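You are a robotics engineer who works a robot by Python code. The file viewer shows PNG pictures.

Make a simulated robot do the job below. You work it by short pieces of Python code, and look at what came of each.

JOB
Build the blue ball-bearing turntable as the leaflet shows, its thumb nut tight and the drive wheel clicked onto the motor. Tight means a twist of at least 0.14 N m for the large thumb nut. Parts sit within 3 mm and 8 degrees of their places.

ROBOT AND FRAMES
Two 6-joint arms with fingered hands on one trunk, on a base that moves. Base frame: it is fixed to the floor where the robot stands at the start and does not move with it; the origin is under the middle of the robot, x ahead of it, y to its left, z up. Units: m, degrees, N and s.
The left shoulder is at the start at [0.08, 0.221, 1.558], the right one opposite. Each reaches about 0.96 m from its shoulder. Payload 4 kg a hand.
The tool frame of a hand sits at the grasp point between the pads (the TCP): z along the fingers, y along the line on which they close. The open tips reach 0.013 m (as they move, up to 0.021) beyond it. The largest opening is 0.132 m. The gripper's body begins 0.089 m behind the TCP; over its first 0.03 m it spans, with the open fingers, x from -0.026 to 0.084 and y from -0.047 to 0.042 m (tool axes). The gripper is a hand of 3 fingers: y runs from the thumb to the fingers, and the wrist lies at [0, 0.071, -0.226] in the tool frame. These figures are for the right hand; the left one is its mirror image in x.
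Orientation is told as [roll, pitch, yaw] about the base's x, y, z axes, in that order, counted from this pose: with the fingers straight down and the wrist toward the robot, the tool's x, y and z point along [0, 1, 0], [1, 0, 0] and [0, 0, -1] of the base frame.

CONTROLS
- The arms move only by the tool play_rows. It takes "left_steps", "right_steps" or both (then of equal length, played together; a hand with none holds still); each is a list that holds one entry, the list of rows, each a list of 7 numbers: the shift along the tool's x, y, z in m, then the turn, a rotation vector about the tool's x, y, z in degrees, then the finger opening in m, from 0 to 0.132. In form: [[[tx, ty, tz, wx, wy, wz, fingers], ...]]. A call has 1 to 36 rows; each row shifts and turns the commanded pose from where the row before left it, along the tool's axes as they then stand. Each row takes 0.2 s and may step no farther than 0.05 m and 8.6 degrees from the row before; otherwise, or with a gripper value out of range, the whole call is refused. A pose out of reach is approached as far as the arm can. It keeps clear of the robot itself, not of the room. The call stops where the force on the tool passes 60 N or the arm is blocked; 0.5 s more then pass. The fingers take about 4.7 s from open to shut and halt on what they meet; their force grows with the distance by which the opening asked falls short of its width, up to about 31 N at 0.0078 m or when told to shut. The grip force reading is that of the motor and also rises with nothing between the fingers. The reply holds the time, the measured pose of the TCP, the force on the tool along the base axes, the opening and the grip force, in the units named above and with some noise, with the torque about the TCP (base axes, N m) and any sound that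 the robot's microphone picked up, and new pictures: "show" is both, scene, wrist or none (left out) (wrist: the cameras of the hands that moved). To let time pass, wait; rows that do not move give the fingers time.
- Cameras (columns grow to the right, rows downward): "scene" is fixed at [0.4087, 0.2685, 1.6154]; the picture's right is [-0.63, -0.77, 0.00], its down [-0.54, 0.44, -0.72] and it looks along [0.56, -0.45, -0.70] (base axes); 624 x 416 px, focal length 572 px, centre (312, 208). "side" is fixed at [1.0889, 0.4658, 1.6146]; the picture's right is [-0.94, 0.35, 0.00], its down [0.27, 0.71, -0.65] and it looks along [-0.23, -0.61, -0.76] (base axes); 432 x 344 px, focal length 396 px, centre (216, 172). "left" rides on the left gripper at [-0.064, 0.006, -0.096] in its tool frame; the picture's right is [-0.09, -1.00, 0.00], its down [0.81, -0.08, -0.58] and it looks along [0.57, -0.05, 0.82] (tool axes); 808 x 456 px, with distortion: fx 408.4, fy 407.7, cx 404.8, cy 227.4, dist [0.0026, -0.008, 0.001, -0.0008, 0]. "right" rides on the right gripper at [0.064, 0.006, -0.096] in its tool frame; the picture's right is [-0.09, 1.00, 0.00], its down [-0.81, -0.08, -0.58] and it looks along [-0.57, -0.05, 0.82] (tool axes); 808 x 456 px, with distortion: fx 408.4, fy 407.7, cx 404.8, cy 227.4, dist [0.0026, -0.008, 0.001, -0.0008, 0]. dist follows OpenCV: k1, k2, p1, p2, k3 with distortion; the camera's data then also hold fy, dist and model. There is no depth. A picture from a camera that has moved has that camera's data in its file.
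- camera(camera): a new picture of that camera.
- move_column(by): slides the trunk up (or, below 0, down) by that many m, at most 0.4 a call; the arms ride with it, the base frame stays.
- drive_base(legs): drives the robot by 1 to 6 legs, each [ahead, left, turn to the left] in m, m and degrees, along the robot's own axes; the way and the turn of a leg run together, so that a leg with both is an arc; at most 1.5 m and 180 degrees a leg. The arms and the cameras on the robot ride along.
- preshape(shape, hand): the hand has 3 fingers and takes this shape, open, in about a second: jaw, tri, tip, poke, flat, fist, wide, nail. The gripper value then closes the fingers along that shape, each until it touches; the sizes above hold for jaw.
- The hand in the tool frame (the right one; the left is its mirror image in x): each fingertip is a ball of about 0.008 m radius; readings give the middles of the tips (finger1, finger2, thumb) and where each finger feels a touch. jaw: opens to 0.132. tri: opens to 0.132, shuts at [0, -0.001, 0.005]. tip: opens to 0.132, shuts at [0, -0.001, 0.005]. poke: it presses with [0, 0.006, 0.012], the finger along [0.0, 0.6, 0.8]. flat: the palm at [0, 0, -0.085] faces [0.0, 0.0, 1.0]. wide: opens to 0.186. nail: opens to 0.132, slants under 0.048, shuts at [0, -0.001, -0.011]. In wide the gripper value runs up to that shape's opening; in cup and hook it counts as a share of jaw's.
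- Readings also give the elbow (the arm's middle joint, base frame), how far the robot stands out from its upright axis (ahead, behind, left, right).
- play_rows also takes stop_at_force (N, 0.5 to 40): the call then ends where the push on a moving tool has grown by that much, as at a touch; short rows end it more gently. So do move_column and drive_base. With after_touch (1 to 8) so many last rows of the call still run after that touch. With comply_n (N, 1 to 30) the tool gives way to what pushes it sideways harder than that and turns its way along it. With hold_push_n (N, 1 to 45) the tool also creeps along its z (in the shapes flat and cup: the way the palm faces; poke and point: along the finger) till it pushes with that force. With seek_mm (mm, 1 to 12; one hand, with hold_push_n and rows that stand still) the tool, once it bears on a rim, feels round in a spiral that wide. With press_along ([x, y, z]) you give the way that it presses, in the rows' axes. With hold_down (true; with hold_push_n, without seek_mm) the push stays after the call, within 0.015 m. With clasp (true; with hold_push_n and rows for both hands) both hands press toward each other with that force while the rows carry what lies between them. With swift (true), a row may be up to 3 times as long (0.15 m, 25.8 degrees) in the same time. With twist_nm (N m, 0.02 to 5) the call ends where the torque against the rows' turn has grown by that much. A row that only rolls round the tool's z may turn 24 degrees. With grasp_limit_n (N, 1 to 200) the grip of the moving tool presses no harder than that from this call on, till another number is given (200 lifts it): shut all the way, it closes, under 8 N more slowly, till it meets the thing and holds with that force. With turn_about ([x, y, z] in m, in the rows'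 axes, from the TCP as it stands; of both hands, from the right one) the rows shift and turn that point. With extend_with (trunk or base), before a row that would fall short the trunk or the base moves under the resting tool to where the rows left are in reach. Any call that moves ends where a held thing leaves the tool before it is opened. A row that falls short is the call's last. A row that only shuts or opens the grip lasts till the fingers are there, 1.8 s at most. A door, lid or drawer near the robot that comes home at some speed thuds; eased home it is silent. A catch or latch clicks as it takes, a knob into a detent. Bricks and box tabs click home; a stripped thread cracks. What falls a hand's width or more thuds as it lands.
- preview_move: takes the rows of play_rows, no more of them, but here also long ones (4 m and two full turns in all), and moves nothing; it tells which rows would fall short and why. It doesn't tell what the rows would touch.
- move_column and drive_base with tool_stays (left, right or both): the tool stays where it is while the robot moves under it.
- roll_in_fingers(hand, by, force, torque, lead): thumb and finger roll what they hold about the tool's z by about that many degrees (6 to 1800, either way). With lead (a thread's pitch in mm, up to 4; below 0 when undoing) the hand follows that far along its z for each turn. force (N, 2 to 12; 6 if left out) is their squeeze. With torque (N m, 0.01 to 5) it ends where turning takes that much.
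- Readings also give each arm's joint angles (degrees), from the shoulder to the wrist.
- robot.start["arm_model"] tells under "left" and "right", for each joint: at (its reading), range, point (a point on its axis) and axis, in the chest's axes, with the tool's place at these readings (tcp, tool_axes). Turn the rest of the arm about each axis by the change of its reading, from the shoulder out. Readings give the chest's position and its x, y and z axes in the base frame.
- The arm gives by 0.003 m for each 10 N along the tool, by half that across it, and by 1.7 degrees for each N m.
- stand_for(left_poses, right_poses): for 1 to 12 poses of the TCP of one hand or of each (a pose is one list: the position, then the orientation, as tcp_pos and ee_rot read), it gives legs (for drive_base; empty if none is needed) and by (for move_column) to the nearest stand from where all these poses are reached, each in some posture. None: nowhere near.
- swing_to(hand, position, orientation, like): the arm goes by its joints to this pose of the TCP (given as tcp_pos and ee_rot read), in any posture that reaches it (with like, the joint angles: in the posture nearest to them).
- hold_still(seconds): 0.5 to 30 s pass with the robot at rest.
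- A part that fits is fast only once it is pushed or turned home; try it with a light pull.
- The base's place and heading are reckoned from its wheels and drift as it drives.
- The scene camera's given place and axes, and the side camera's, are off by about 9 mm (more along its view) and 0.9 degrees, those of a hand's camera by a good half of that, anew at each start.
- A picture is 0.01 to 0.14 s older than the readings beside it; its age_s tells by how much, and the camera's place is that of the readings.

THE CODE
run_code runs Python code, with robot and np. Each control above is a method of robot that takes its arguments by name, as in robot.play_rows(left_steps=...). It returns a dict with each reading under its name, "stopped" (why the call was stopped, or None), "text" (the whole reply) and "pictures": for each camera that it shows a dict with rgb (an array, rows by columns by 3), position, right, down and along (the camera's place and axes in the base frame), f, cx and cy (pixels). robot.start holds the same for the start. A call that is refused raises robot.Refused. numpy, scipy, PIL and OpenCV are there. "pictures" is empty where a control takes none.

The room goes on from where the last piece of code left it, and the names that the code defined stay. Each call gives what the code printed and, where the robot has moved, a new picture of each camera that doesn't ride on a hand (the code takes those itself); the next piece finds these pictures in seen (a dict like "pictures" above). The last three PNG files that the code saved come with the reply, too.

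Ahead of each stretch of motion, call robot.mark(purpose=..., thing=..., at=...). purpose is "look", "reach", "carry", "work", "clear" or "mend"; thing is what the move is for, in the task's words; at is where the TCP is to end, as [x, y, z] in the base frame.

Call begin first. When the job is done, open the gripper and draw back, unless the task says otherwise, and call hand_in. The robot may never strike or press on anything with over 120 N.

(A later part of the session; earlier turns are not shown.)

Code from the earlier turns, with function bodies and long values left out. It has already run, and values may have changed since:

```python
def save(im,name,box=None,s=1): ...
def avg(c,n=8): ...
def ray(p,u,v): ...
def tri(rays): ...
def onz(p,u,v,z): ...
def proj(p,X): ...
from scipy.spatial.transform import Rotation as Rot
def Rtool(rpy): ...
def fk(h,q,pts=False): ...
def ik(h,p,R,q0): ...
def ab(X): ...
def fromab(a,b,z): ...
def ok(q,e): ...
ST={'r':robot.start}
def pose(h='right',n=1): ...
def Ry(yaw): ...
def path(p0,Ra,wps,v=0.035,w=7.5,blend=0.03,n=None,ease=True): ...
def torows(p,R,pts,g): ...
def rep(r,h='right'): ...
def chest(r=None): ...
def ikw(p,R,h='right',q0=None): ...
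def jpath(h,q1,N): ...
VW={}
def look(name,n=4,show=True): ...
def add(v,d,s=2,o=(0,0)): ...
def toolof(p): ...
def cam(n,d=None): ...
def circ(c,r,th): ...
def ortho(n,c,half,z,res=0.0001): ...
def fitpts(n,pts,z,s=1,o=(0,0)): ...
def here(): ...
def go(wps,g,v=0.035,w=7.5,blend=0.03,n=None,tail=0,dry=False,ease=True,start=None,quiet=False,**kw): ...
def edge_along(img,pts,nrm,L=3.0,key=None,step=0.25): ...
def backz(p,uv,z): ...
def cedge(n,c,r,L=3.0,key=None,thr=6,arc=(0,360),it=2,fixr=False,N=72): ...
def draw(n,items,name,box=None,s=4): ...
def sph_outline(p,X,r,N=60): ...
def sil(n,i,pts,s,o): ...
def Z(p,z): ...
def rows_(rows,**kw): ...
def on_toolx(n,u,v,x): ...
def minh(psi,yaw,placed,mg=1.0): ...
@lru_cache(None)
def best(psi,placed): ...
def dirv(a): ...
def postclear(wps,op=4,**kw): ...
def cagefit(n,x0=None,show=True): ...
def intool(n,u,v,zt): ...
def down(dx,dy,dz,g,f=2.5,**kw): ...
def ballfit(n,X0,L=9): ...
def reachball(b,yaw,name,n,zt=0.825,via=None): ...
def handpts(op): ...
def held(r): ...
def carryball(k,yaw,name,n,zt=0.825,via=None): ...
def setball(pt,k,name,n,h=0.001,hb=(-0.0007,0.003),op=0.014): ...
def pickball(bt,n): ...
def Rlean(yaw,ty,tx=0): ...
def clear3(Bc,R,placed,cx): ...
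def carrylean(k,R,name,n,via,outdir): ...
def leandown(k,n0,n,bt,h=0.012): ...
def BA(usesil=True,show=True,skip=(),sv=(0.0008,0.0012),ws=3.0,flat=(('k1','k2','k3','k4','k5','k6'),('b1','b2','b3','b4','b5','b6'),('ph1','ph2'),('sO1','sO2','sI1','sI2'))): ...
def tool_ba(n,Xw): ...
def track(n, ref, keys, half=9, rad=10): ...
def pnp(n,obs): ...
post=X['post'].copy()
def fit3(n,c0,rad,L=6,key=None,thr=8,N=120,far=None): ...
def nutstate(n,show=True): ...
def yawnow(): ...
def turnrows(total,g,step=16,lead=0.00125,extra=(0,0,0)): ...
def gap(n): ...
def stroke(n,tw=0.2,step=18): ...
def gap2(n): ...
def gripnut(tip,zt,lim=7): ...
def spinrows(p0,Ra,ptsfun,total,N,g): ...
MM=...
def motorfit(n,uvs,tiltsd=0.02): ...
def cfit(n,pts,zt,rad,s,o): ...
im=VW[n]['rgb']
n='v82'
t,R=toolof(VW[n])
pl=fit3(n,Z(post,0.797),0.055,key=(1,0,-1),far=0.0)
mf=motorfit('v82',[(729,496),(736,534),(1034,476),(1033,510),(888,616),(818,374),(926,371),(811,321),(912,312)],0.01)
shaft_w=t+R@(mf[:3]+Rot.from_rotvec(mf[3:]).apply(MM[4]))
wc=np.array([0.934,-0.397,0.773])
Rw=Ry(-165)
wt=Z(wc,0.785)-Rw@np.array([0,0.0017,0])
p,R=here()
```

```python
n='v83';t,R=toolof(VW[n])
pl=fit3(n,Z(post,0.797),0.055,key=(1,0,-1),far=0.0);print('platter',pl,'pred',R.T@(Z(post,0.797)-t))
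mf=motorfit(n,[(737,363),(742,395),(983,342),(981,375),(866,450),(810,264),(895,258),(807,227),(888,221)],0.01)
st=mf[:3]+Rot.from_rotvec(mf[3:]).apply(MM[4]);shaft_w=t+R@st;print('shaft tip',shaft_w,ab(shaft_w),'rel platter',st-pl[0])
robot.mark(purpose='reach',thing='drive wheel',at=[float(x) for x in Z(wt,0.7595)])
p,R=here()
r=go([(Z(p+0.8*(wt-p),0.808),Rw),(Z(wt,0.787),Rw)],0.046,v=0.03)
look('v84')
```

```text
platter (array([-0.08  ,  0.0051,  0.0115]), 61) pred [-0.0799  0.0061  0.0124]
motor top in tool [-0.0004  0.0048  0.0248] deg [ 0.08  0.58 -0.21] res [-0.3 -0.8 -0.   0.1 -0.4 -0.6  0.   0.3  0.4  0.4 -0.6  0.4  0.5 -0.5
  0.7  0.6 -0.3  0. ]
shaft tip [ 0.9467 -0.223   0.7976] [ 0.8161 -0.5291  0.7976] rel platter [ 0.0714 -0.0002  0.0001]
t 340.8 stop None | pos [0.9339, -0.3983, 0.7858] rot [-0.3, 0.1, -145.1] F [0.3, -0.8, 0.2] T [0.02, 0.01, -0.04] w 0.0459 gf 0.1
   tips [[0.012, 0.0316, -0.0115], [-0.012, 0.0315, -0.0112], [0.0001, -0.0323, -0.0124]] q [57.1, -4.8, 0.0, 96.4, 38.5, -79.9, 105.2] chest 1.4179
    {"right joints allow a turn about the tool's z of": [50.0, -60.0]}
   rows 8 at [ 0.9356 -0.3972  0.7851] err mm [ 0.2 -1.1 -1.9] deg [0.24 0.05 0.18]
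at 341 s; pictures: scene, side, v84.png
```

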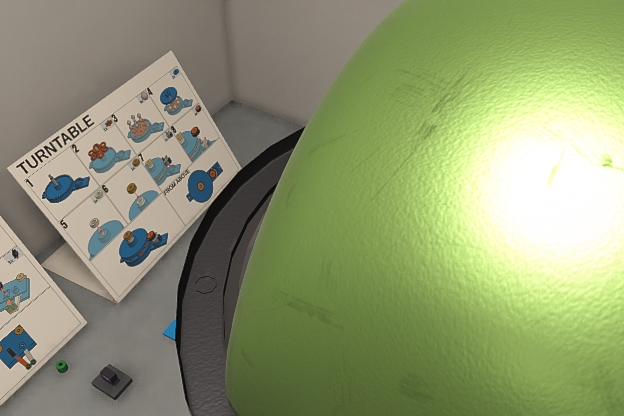

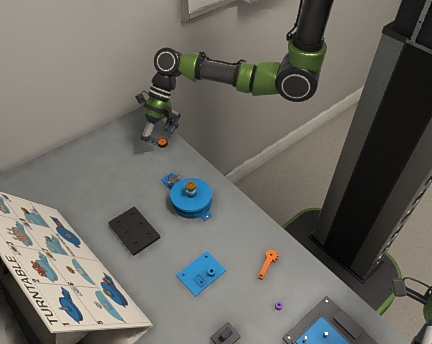

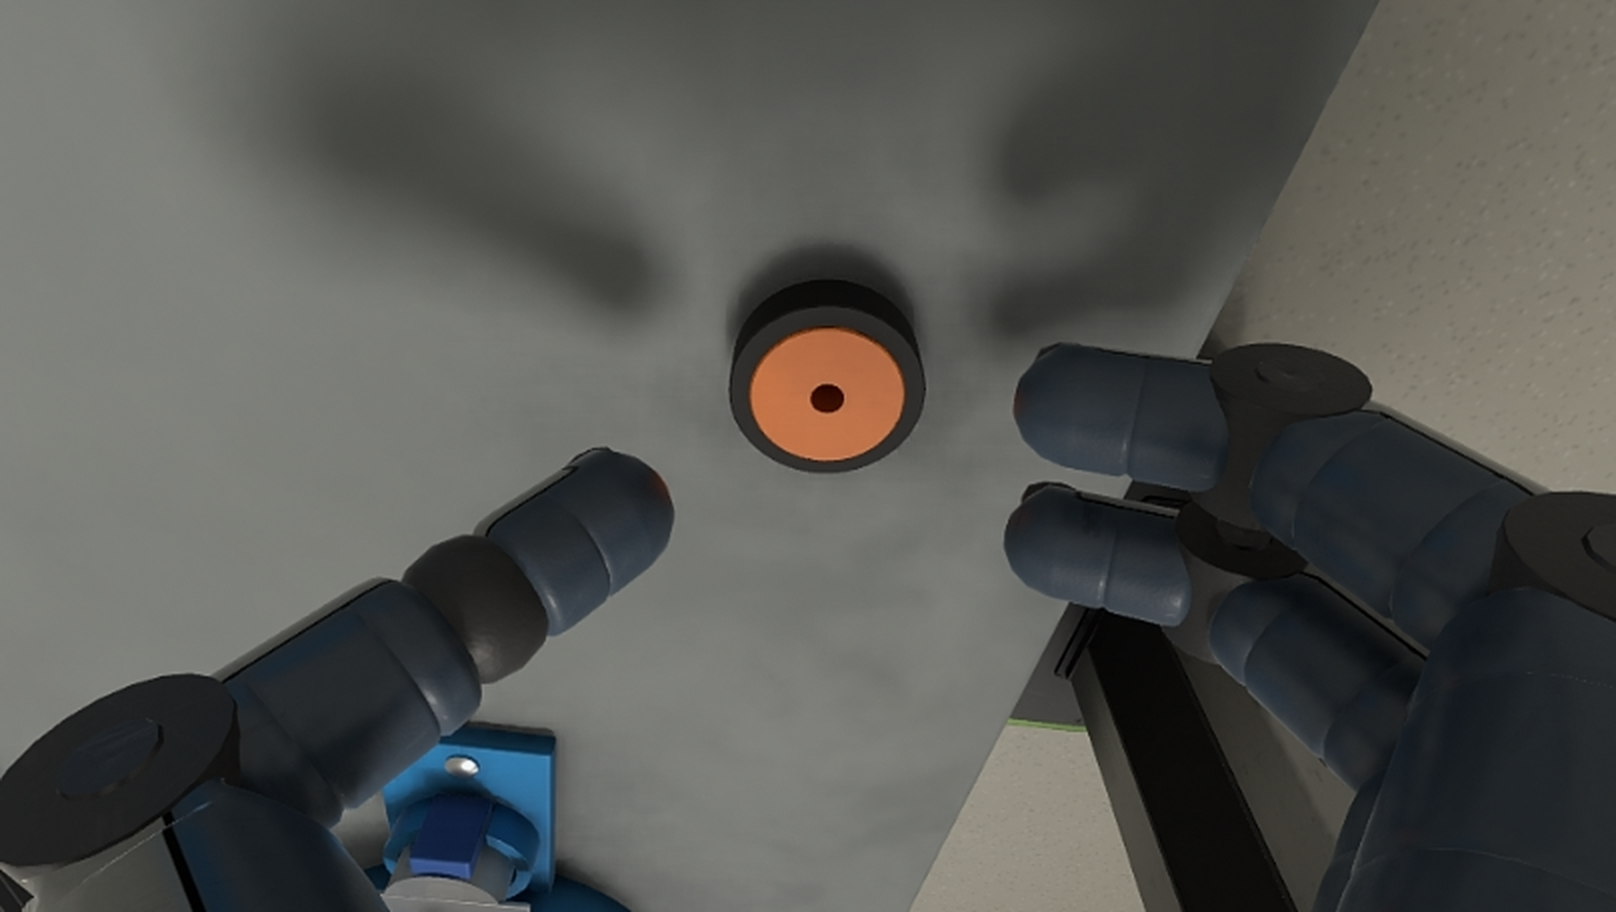

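```python
n='v84';im=VW[n]['rgb'];save(255*(np.clip(im,0,255)/255)**0.5,'a.png',box=(350,125,480,245),s=9)
t,R=toolof(VW[n]);print(t)
for zt in (0.011,0.012,0.013,0.014,0.015):
    print(zt,intool(n,827/2,398/2,zt),cfit(n,[(751,395),(827,328),(904,393),(827,460)],zt,0.0125,2,(0,0)),cfit(n,[(730,393),(827,307),(925,390),(827,473)],zt+0.001,0.016,2,(0,0)))
for zt in (0.022,0.023,0.024,0.025):print(zt,intool(n,824/2,279/2,zt))
```

```text
[ 0.9356 -0.3972  0.7851]
0.011 [ 0.0025 -0.0008  0.011 ] (array([ 2.57, -0.75]), np.float64(0.54), array([ 2.6 , -0.75, 11.99])) (array([ 2.33, -0.75]), np.float64(0.86), array([ 2.37, -0.75, 15.26]))
0.012 [ 0.0019 -0.0009  0.012 ] (array([ 1.98, -0.78]), np.float64(0.43), array([ 2.  , -0.78, 12.1 ])) (array([ 1.74, -0.78]), np.float64(0.71), array([ 1.77, -0.78, 15.4 ]))
0.013 [ 0.0013 -0.0009  0.013 ] (array([ 1.38, -0.8 ]), np.float64(0.32), array([ 1.4 , -0.8 , 12.21])) (array([ 1.15, -0.8 ]), np.float64(0.57), array([ 1.17, -0.8 , 15.54]))
0.014 [ 0.0007 -0.0009  0.014 ] (array([ 0.79, -0.83]), np.float64(0.21), array([ 0.8 , -0.83, 12.32])) (array([ 0.56, -0.83]), np.float64(0.42), array([ 0.57, -0.83, 15.67]))
0.015 [ 0.0001 -0.0009  0.015 ] (array([ 0.19, -0.85]), np.float64(0.1), array([ 0.2 , -0.85, 12.43])) (array([-0.04, -0.85]), np.float64(0.28), array([-0.03, -0.85, 15.81]))
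0.022 [0.0177 0.0001 0.022 ]
0.023 [0.0173 0.0001 0.023 ]
0.024 [0.0168 0.     0.024 ]
0.025 [0.0164 0.     0.025 ]
at 341 s; pictures: a.png
```

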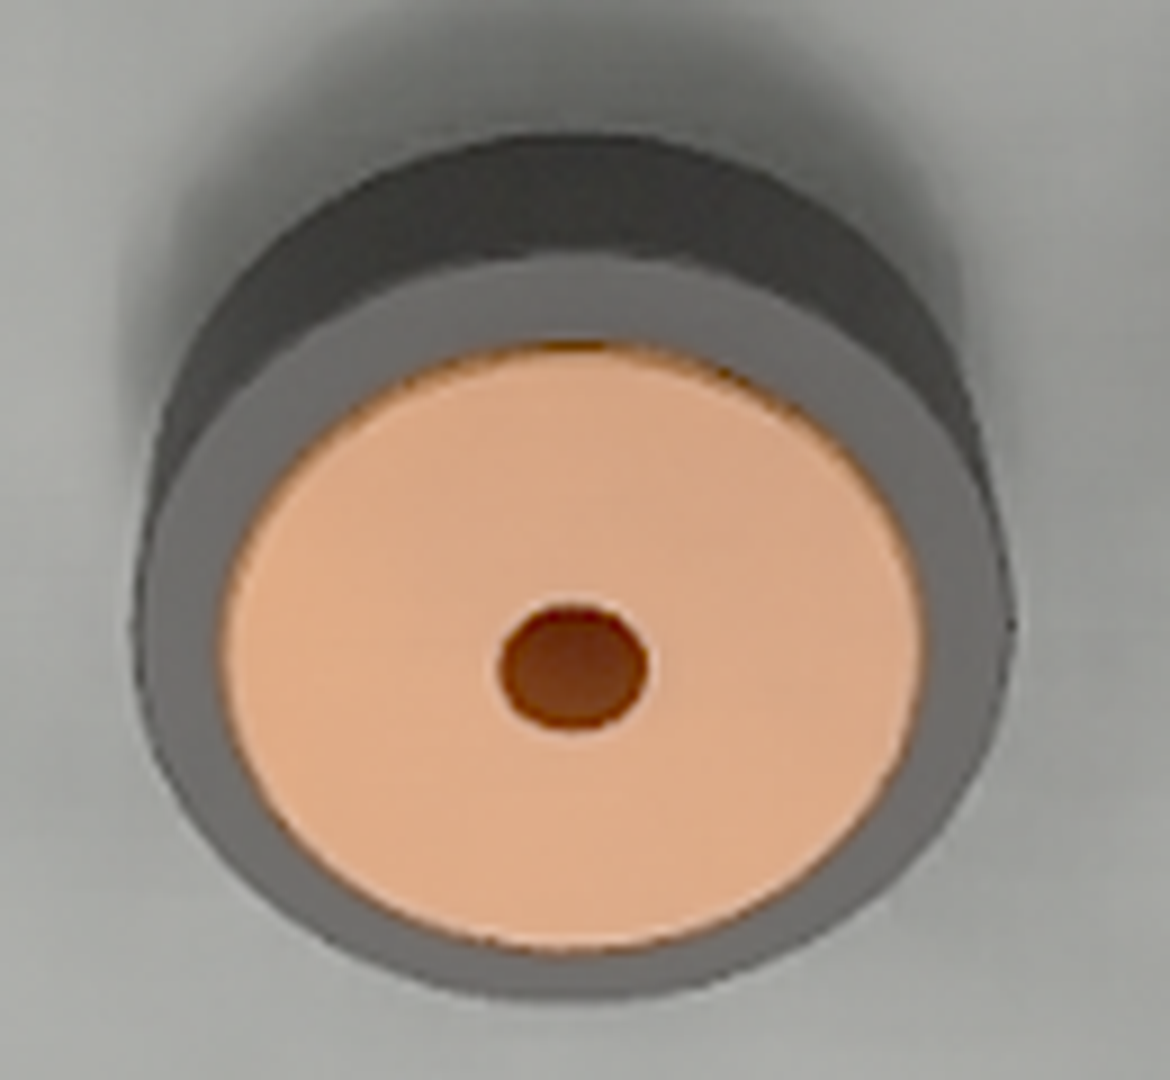

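```python
w=np.array([0.2,0.22,0.22,0.17,0.09,0.05,0.05]);l=np.array([0.5,0.35,0.15,0,0,0,0])
r=rows_([[0.001*a,-0.0025*a,0.028*b,0,0,0,0.040] for a,b in zip(l,w)],stop_at_force=2.0)
look('v85')
n='v85';t,R=toolof(VW[n])
print(fit3(n,t+R@np.array([0,0.0017,-0.0125]),0.0122,L=8,key=(-1,0,1)))
```

```text
t 343.1 stop stopped in row 7 (right hand): the force on the tool changed by as much as was asked; the commanded pose now lies on the row's line, as far along as the tool got | pos [0.9365, -0.3973, 0.7593] rot [-0.2, 0.0, -145.1] F [0.1, -0.6, 1.0] T [0.03, 0.0, 0.03] w 0.0404 gf 0.1
   tips [[0.0117, 0.0282, -0.0114], [-0.0128, 0.028, -0.0116], [-0.0002, -0.0287, -0.0125]] q [56.6, -4.3, 0.0, 91.4, 38.9, -76.0, 102.7] chest 1.4178
    {"right joints allow a turn about the tool's z of": [50.0, -70.0], 'stopped in row 7 (right hand)': "the force on the tool changed by as much as was asked; the commanded pose now lies on the row's line, as far along as the tool got"}
   at [ 0.9383 -0.3949  0.76  ]
(array([ 0.0031,  0.002 , -0.0149]), 120)
at 343 s; pictures: scene, side, v85.png
```

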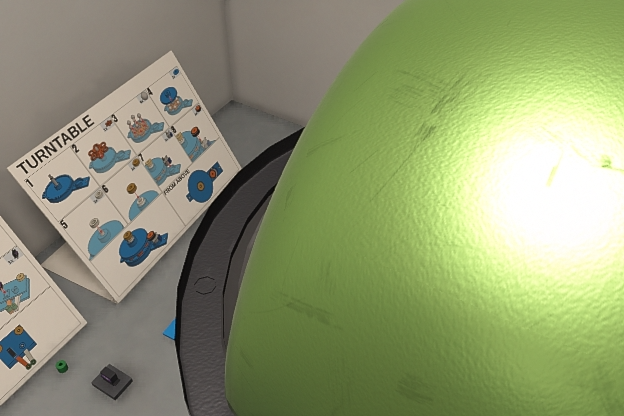

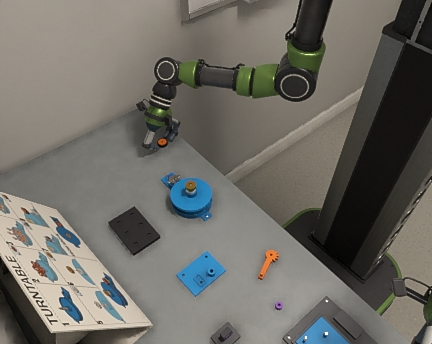

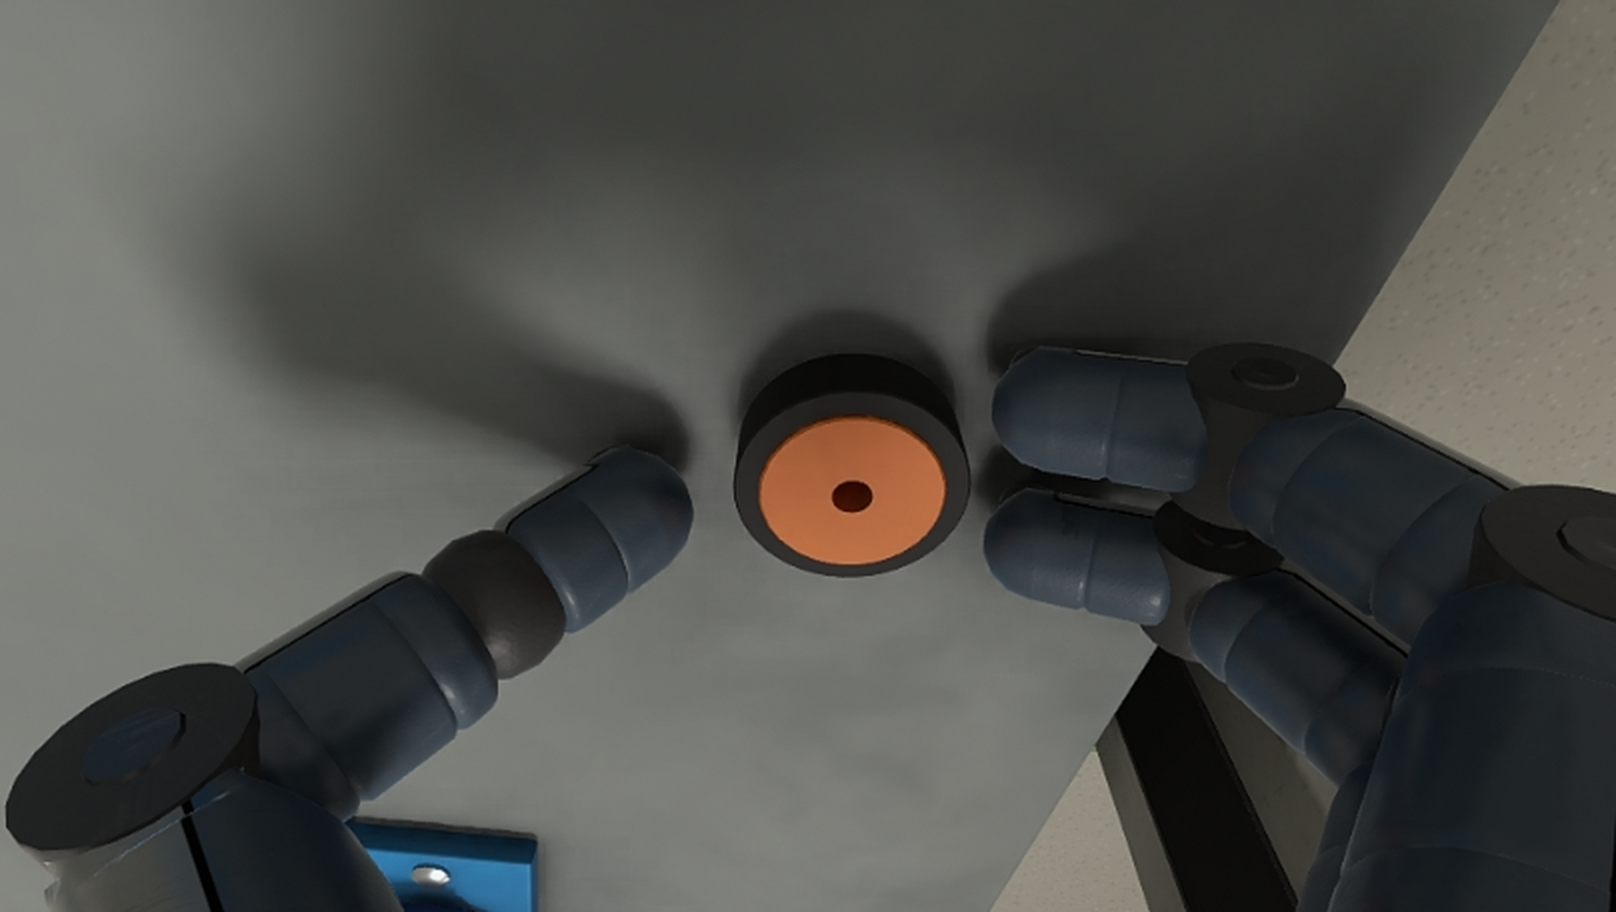

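```python
print([intool('v85',852/2,496/2,z) for z in (-0.012,-0.013,-0.014)])
r=rows_([[0,0,0,0,0,0,0.0]],grasp_limit_n=6)
look('v86')
n='v86';t,R=toolof(VW[n])
print(fit3(n,t+R@np.array([0,0.0017,-0.0125]),0.0125,L=8,key=(-1,0,1)))
```

```text
[array([ 0.0007,  0.0019, -0.012 ]), array([ 0.0015,  0.0019, -0.013 ]), array([ 0.0023,  0.0019, -0.014 ])]
t 344.4 stop None | pos [0.9367, -0.3973, 0.7593] rot [-0.2, 0.0, -145.1] F [-0.5, 0.3, 0.3] T [0.01, 0.01, -0.01] w 0.0262 gf 4.5
   tips [[0.0118, 0.0211, -0.0108], [-0.0115, 0.0199, -0.0111], [-0.0002, -0.0224, -0.0133]] q [56.6, -4.3, 0.0, 91.4, 38.9, -76.0, 102.7] chest 1.4179
    {'left_mean force': [0.06, -0.09, 0.13], 'right_mean force': [-0.16, -0.01, 0.07], 'right_touch': [[0.0094, 0.0149, -0.0107], [-0.007, 0.015, -0.0115], [0.0, -0.0136, -0.0119]], "right joints allow a turn about the tool's z of": [50.0, -70.0]}
   at [ 0.9384 -0.3949  0.7599]
(array([ 0.0013,  0.0013, -0.0131]), 120)
at 344 s; pictures: scene, side, v86.png
```

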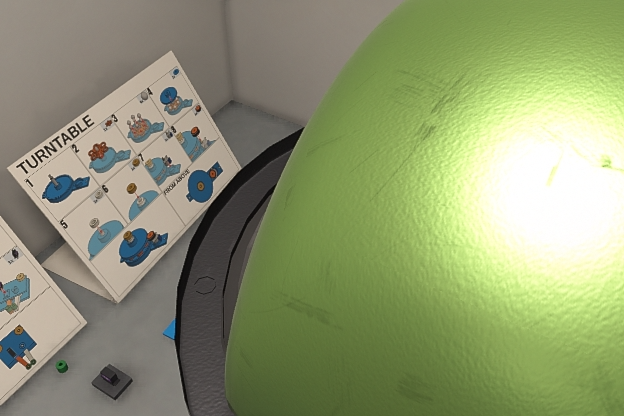

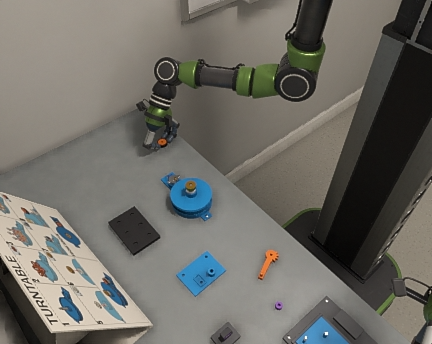

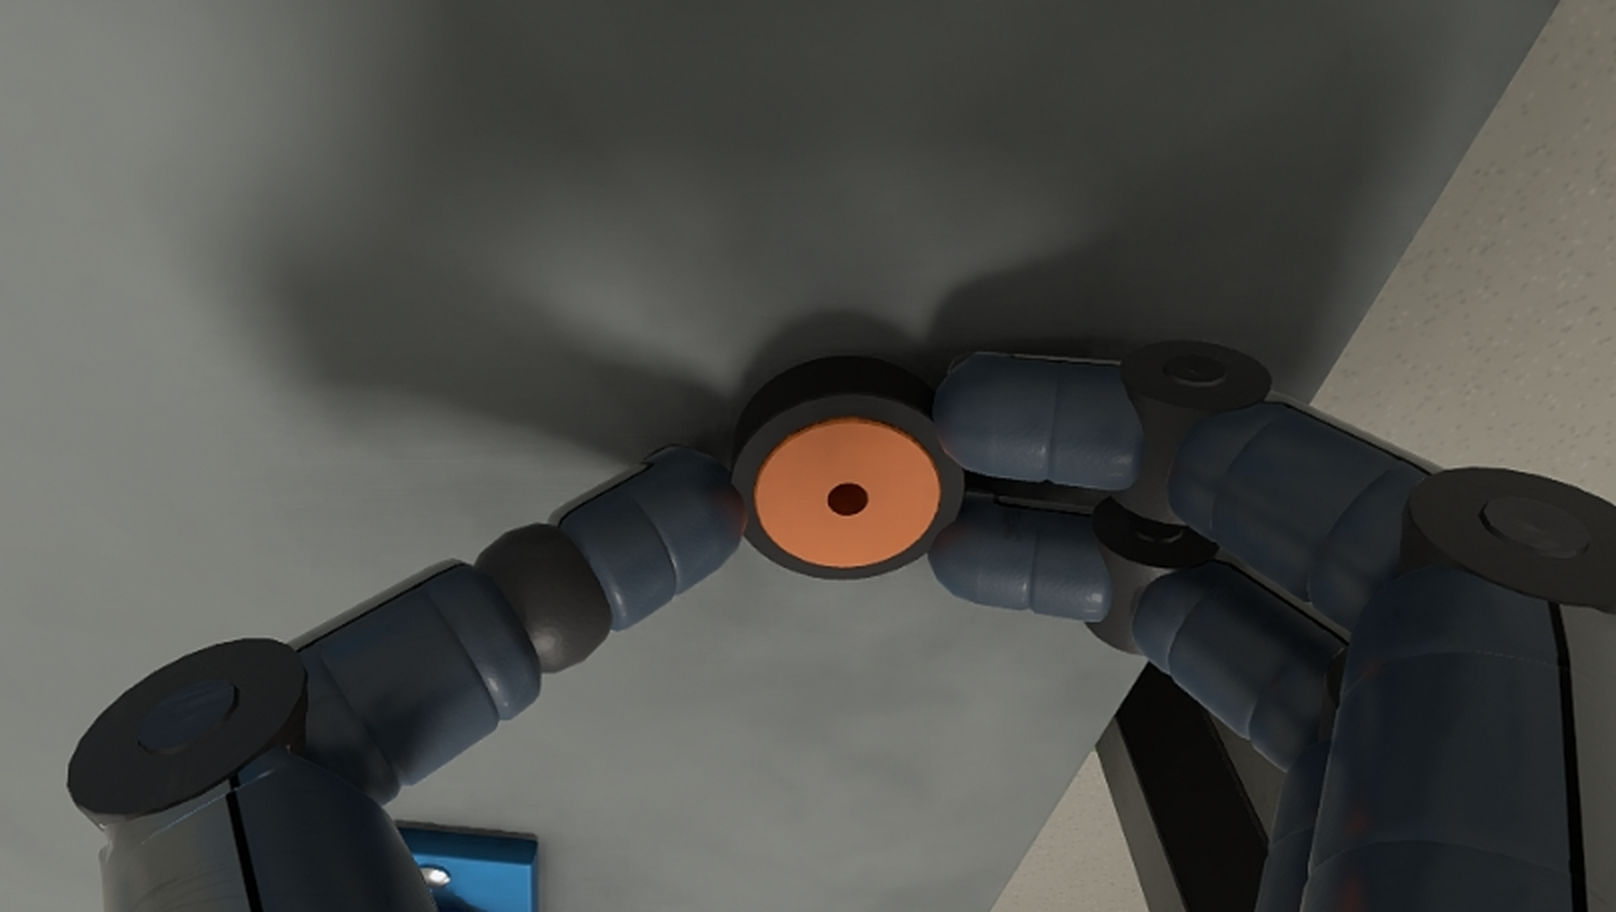

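```python
wh=np.array([0.0006,0.0013,-0.0123])
fin=Z(shaft_w,0.7995)-Rw@wh
robot.mark(purpose='carry',thing='drive wheel',at=[float(x) for x in fin])
p,R=here()
tgt=Z(fin,0.835)
r=go([(Z(p,0.79),R),(Z(p+0.5*(tgt-p),0.842),Rw),(Z(p+0.92*(tgt-p),0.845),Rw),(tgt,Rw)],0.0,v=0.024)
look('v87')
```

```text
t 347.1 stop None | pos [0.9449, -0.2224, 0.8345] rot [-0.1, 0.1, -145.2] F [-0.1, -0.9, 0.5] T [0.0, 0.01, -0.01] w 0.025 gf 6.1
   tips [[0.0118, 0.0211, -0.0108], [-0.0115, 0.0199, -0.0111], [-0.0007, -0.0217, -0.0124]] q [26.8, -13.8, 0.0, 112.8, 27.3, -69.1, 135.5] chest 1.4179
    {'right_touch': [[0.0081, 0.0151, -0.0099], [-0.0068, 0.0145, -0.008], [0.0003, -0.0144, -0.0119]], "right joints allow a turn about the tool's z of": [20.0, -70.0]}
   rows 11 at [ 0.9462 -0.2203  0.8338] err mm [-1.2  1.5 -1.2] deg [ 0.08 -0.    0.17]
at 347 s; pictures: scene, side, v87.png
```

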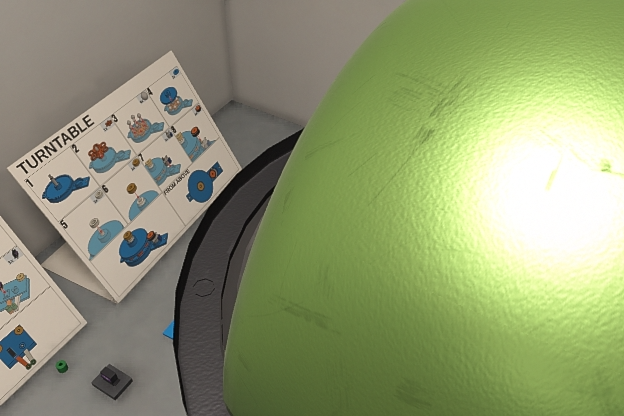

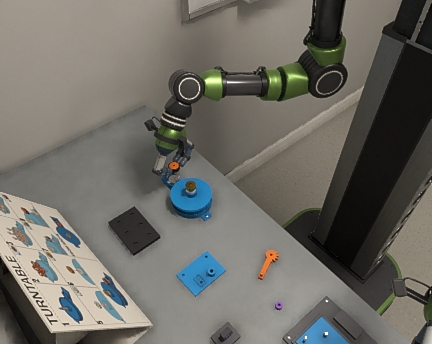

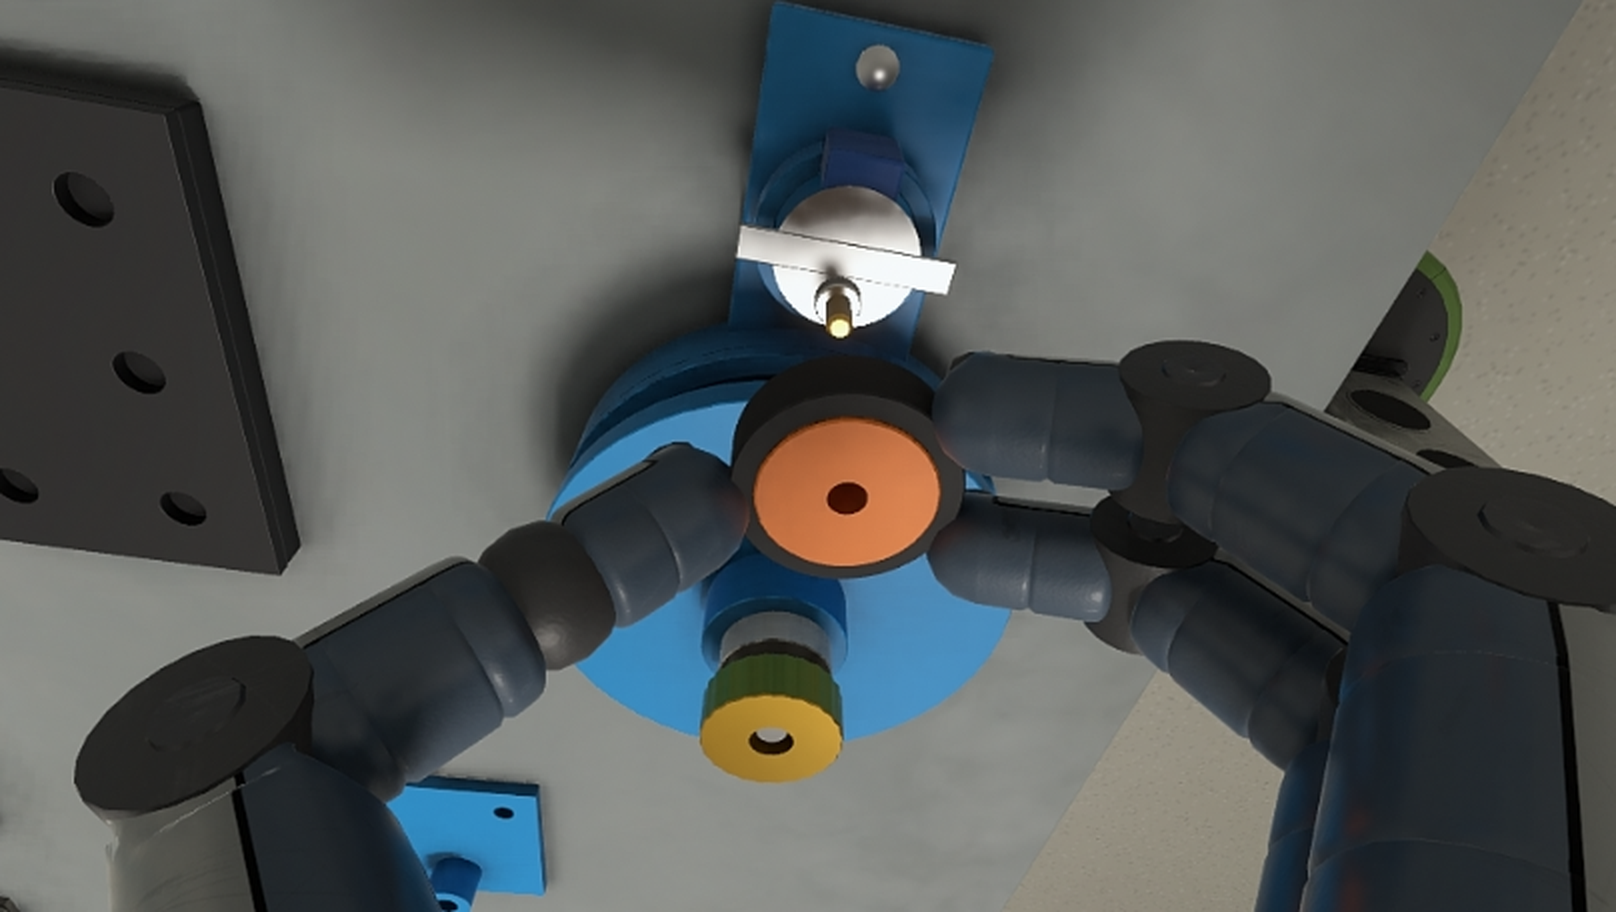

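```python
for n,z in (('v84',0.014),('v85',-0.0125),('v86',-0.0125),('v87',-0.0125)):
    t,R=toolof(VW[n]);c0=t+R@np.array([0.001,0.0013 if z<0 else -0.0008,z])
    print(n,t,VW[n]['sd'],fit3(n,c0,0.0125,L=4,key=(-1,0,1)))
n='v87';t,R=toolof(VW[n]);print('cam in tool',R.T@(cam(n)['position']-t))
pl=fit3(n,Z(post,0.797),0.055,key=(1,0,-1),far=0.0);print('platter',pl,'pred',R.T@(Z(post,0.797)-t))
mf=motorfit(n,[(741,226),(737,257),(956,263),(947,294),(840,327),(826,151),(903,166),(828,128),(901,141)],0.003)
st=mf[:3]+Rot.from_rotvec(mf[3:]).apply(MM[4]);print('shaft tip in tool',st,t+R@st)
im=VW[n]['rgb'];save(255*(np.clip(im,0,255)/255)**0.6,'a.png',box=(345,0,515,180),s=7)
save(255*(np.clip(im,0,255)/255)**0.6,'b.png',box=(300,160,540,320),s=6)
```

```text
v84 [ 0.9356 -0.3972  0.7851] [0. 0. 0.] (array([ 0.0007, -0.0009,  0.014 ]), 120)
v85 [ 0.9383 -0.3949  0.76  ] [0. 0. 0.] (array([ 0.0015,  0.002 , -0.0128]), 120)
v86 [ 0.9384 -0.3949  0.7599] [0. 0. 0.] (array([ 0.0013,  0.0013, -0.0131]), 120)
v87 [ 0.9462 -0.2203  0.8338] [0. 0. 0.] (array([ 0.0012,  0.0013, -0.0127]), 120)
cam in tool [ 0.0686  0.002  -0.0989]
platter (array([-0.0679, -0.0173,  0.0374]), 41) pred [-0.0665 -0.0173  0.0369]
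motor top in tool [0.0088 0.0042 0.0513] deg [-0.23  0.07 15.18] res [-0.1 -0.9 -0.4  0.7  0.1 -0.6 -0.1  0.   0.1  0.5  1.6  0.1  0.9 -0.4
 -0.2  0.3 -2.   0.3]
shaft tip in tool [0.0011 0.0021 0.038 ] [ 0.9452 -0.2224  0.7958]
at 347 s; pictures: a.png, b.png
```

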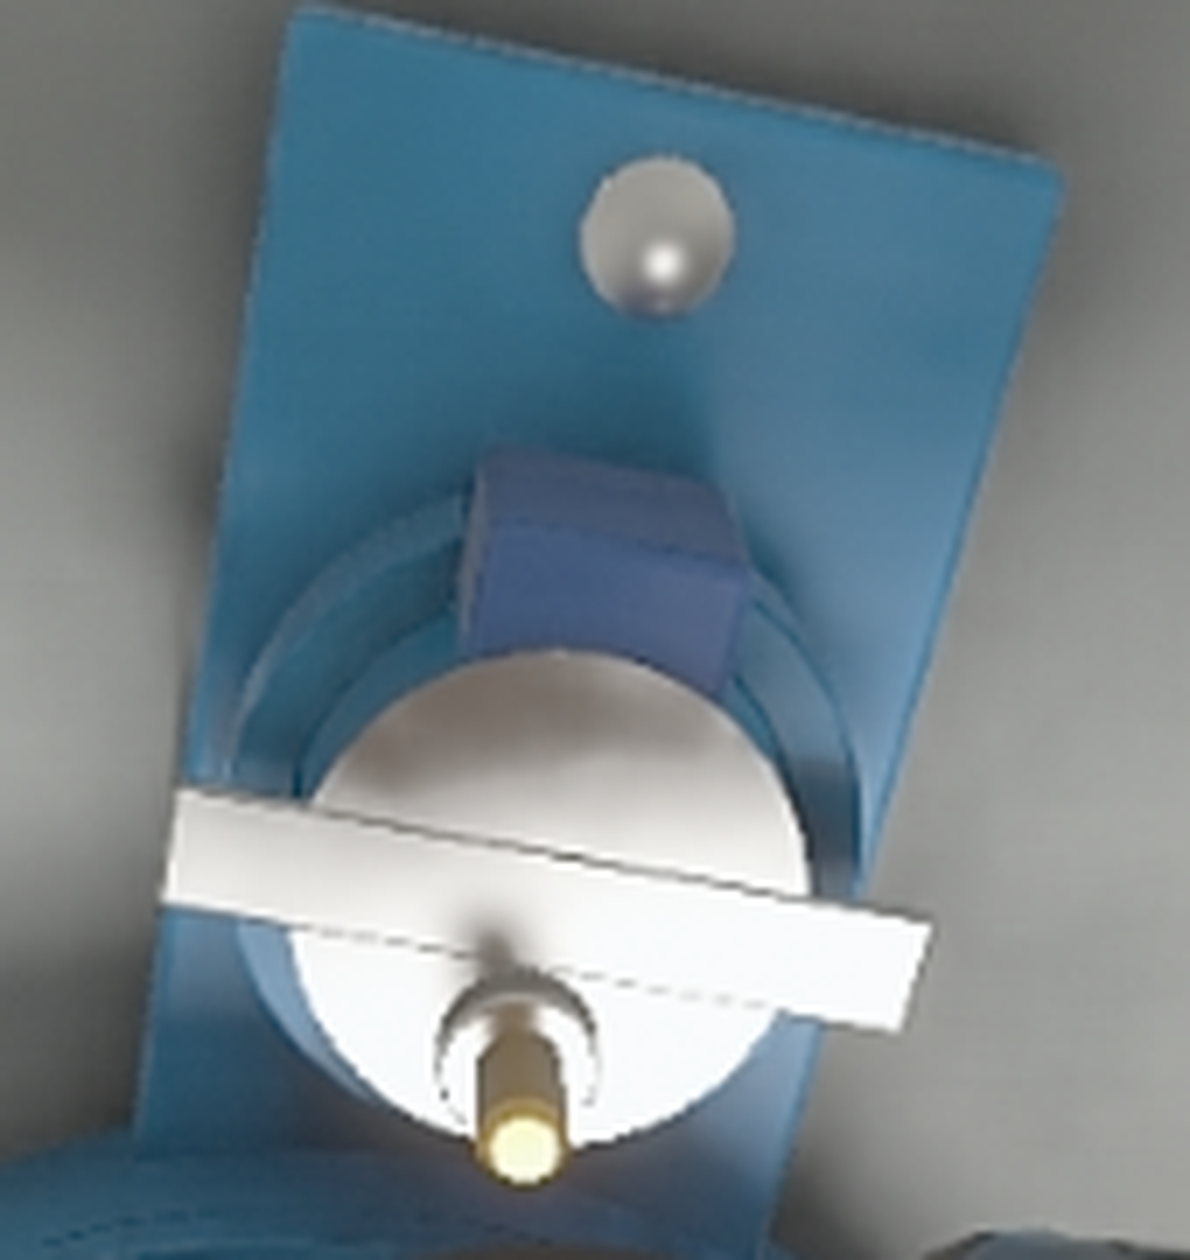

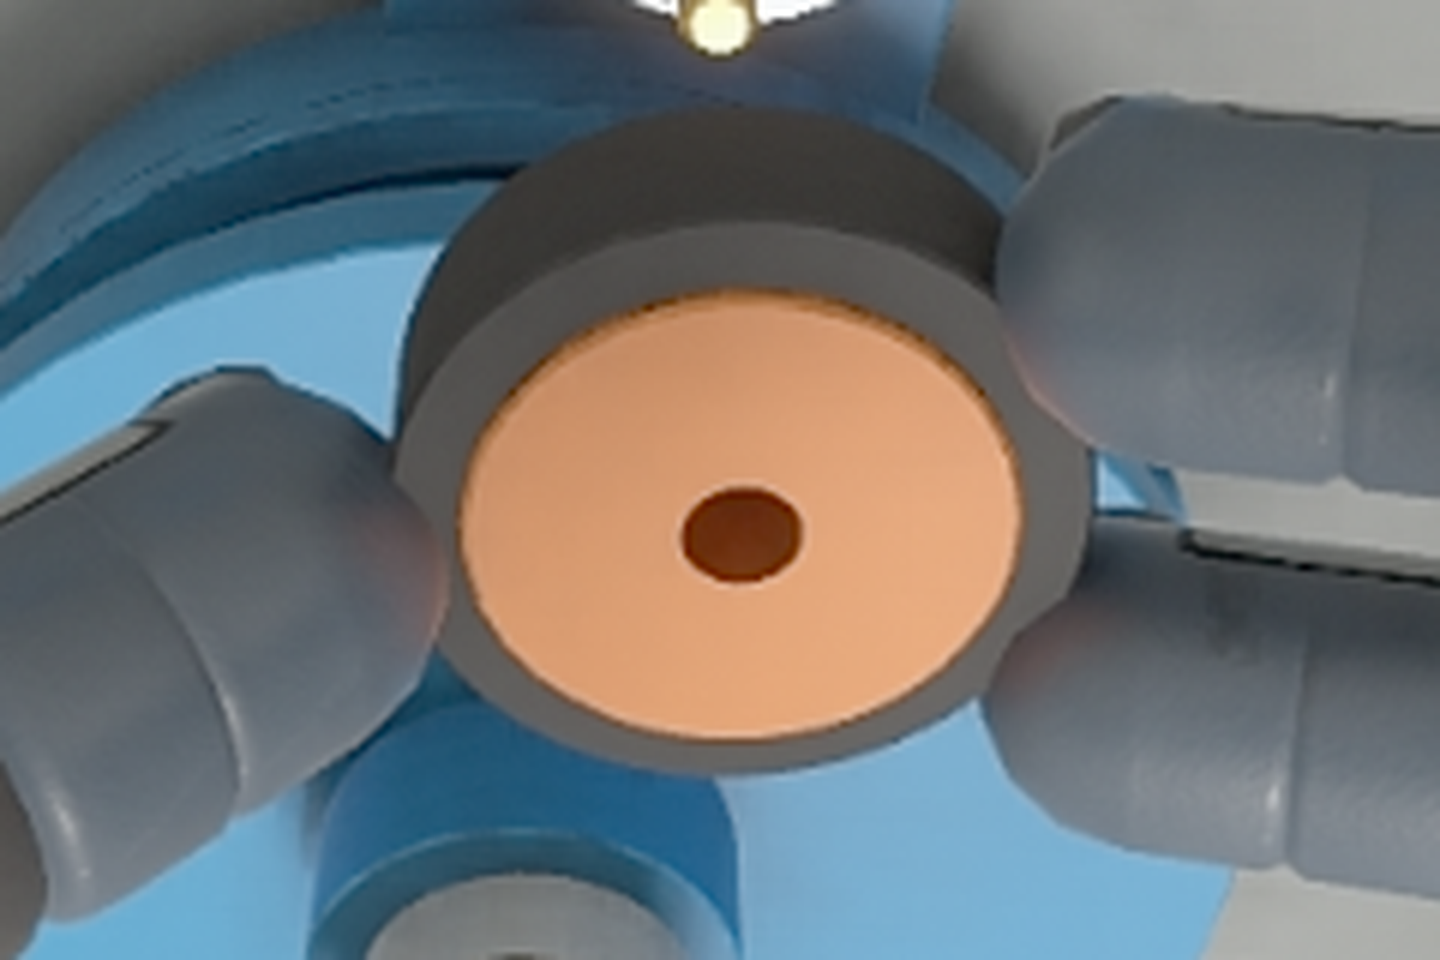

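```python
n='v87';t,R=toolof(VW[n])
# landmarks relative to the shaft tip, in tool axes
scr=intool(n,345+658/7,238/7,st[2]+(0.7976-0.7677));LM={'screw':scr-st,'platter':pl[0]-st}
print(LM)
r=down(0.0,0.0008,0.035,0.0,f=2.0)
look('v88')
n='v88';t,R=toolof(VW[n]);im=VW[n]['rgb'];save(255*(np.clip(im,0,255)/255)**0.6,'a.png',box=(340,40,540,240),s=6)
pl2=fit3(n,Z(post,0.797),0.055,key=(1,0,-1),far=0.0);print('platter',pl2,'shaft from platter',pl2[0]-LM['platter'])
```

```text
{'screw': array([0.0382, 0.0107, 0.0299]), 'platter': array([-0.069 , -0.0194, -0.0006])}
t 349.1 stop None | pos [0.9456, -0.2242, 0.7999] rot [-0.1, 0.2, -145.1] F [-0.3, 0.0, -0.1] T [-0.01, -0.02, 0.03] w 0.025 gf 5.3
   tips [[0.0118, 0.0211, -0.0108], [-0.0115, 0.0199, -0.0111], [-0.0007, -0.0217, -0.0124]] q [27.3, -13.8, 0.0, 107.1, 28.8, -64.3, 132.1] chest 1.4179
    {'right_touch': [[0.008, 0.0144, -0.0094], [-0.0074, 0.0145, -0.0076], [-0.0004, -0.014, -0.0116]], "right joints allow a turn about the tool's z of": [20.0, -80.0]}
   at [ 0.9461 -0.2242  0.8001]
platter (array([-0.0694, -0.0189,  0.0033]), 53) shaft from platter [-0.0004  0.0004  0.0039]
at 349 s; pictures: scene, side, v88.png, a.png
```

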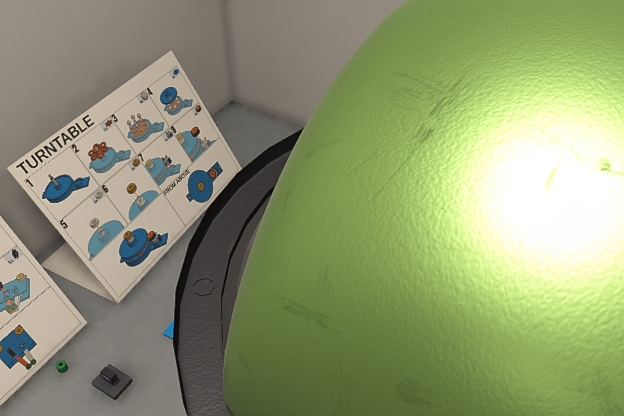

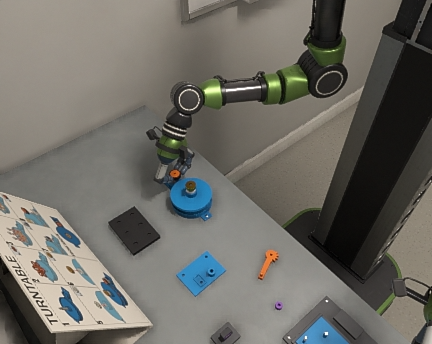

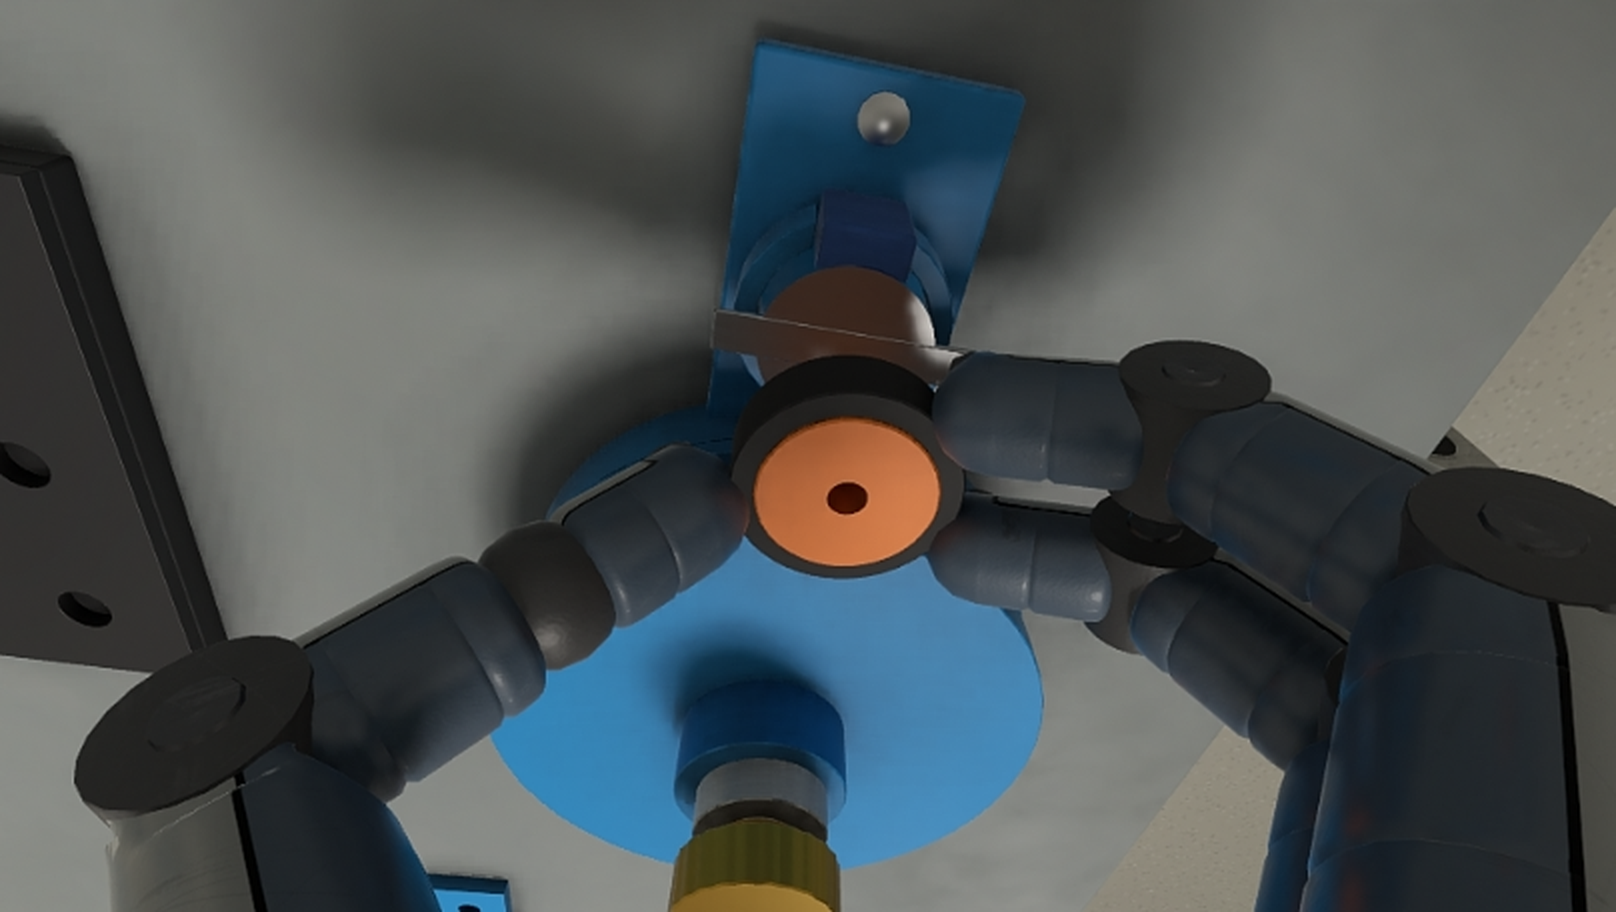

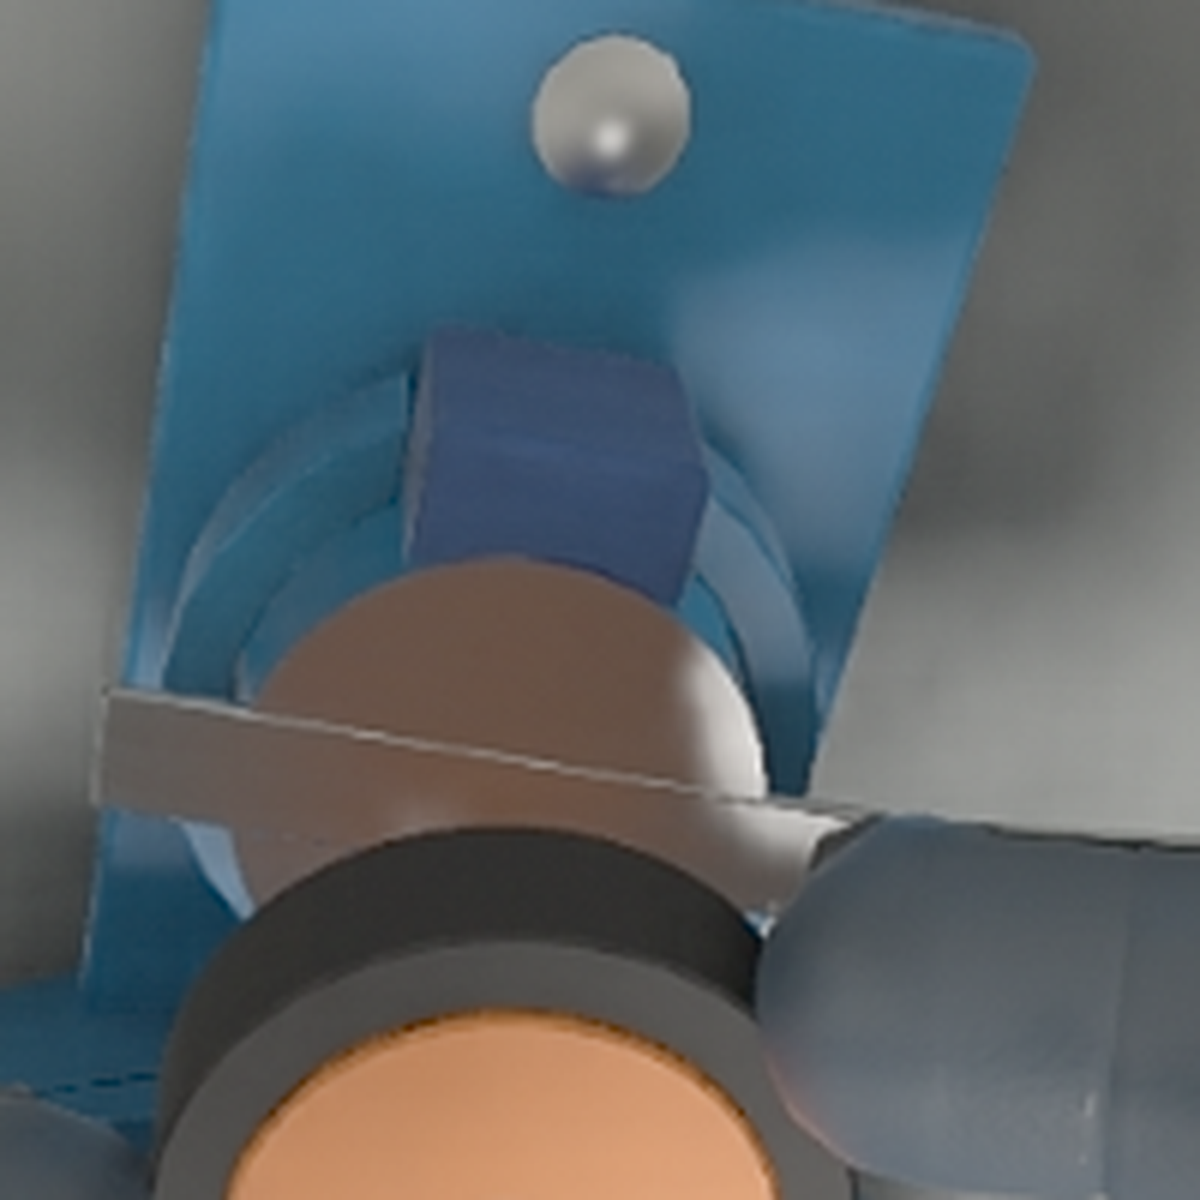

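```python
for zt in (0.003,0.004):
    s2=intool('v88',340+612/6,40+116/6,zt+0.0299)-LM['screw']
    e1=intool('v88',340+105/6,40+691/6,zt+0.0133)-(intool('v87',345+178/7,790/7,0.0513)-st)
    e2=intool('v88',340+95/6,40+803/6,zt+0.0133)-(intool('v87',345+163/7,902/7,0.0513)-st)
    print(zt,s2,e1,e2)
print('hole',intool('v87',300+743/6,160+535/6,-0.0127))
tyre=[(398,465),(440,375),(540,275),(640,232),(740,220),(850,235),(950,277),(1095,500),(1085,565),(960,715),(850,762),(740,775),(620,755),(520,708),(455,645)]
for z in (-0.0125,-0.012,-0.011):print(z,cfit('v87',tyre,z,0.0155,6,(300,160)))
tb=[(405,350),(450,245),(540,155),(640,115),(740,104),(850,118),(930,155),(990,205)]
for z in (-0.003,-0.002,-0.001):print(z,cfit('v87',tb,z,0.0155,6,(300,160)))
```

```text
0.003 [0.     0.0004 0.003 ] [0.0003 0.0003 0.003 ] [0.0001 0.0004 0.003 ]
0.004 [-0.0002  0.0005  0.004 ] [-0.0002  0.0001  0.004 ] [-0.0004  0.0003  0.004 ]
hole [ 0.0009  0.0013 -0.0127]
-0.0125 (array([1.61, 1.59]), np.float64(0.42), array([ 1.61,  1.58, 15.46]))
-0.012 (array([1.23, 1.57]), np.float64(0.33), array([ 1.23,  1.58, 15.55]))
-0.011 (array([0.46, 1.54]), np.float64(0.45), array([ 0.45,  1.57, 15.73]))
-0.003 (array([1.99, 1.18]), np.float64(0.14), array([ 2.06,  1.17, 15.44]))
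-0.002 (array([1.49, 1.14]), np.float64(0.12), array([ 1.37,  1.16, 15.6 ]))
-0.001 (array([1. , 1.1]), np.float64(0.2), array([ 0.67,  1.16, 15.77]))
at 349 s; pictures: none, as the robot has not moved
```

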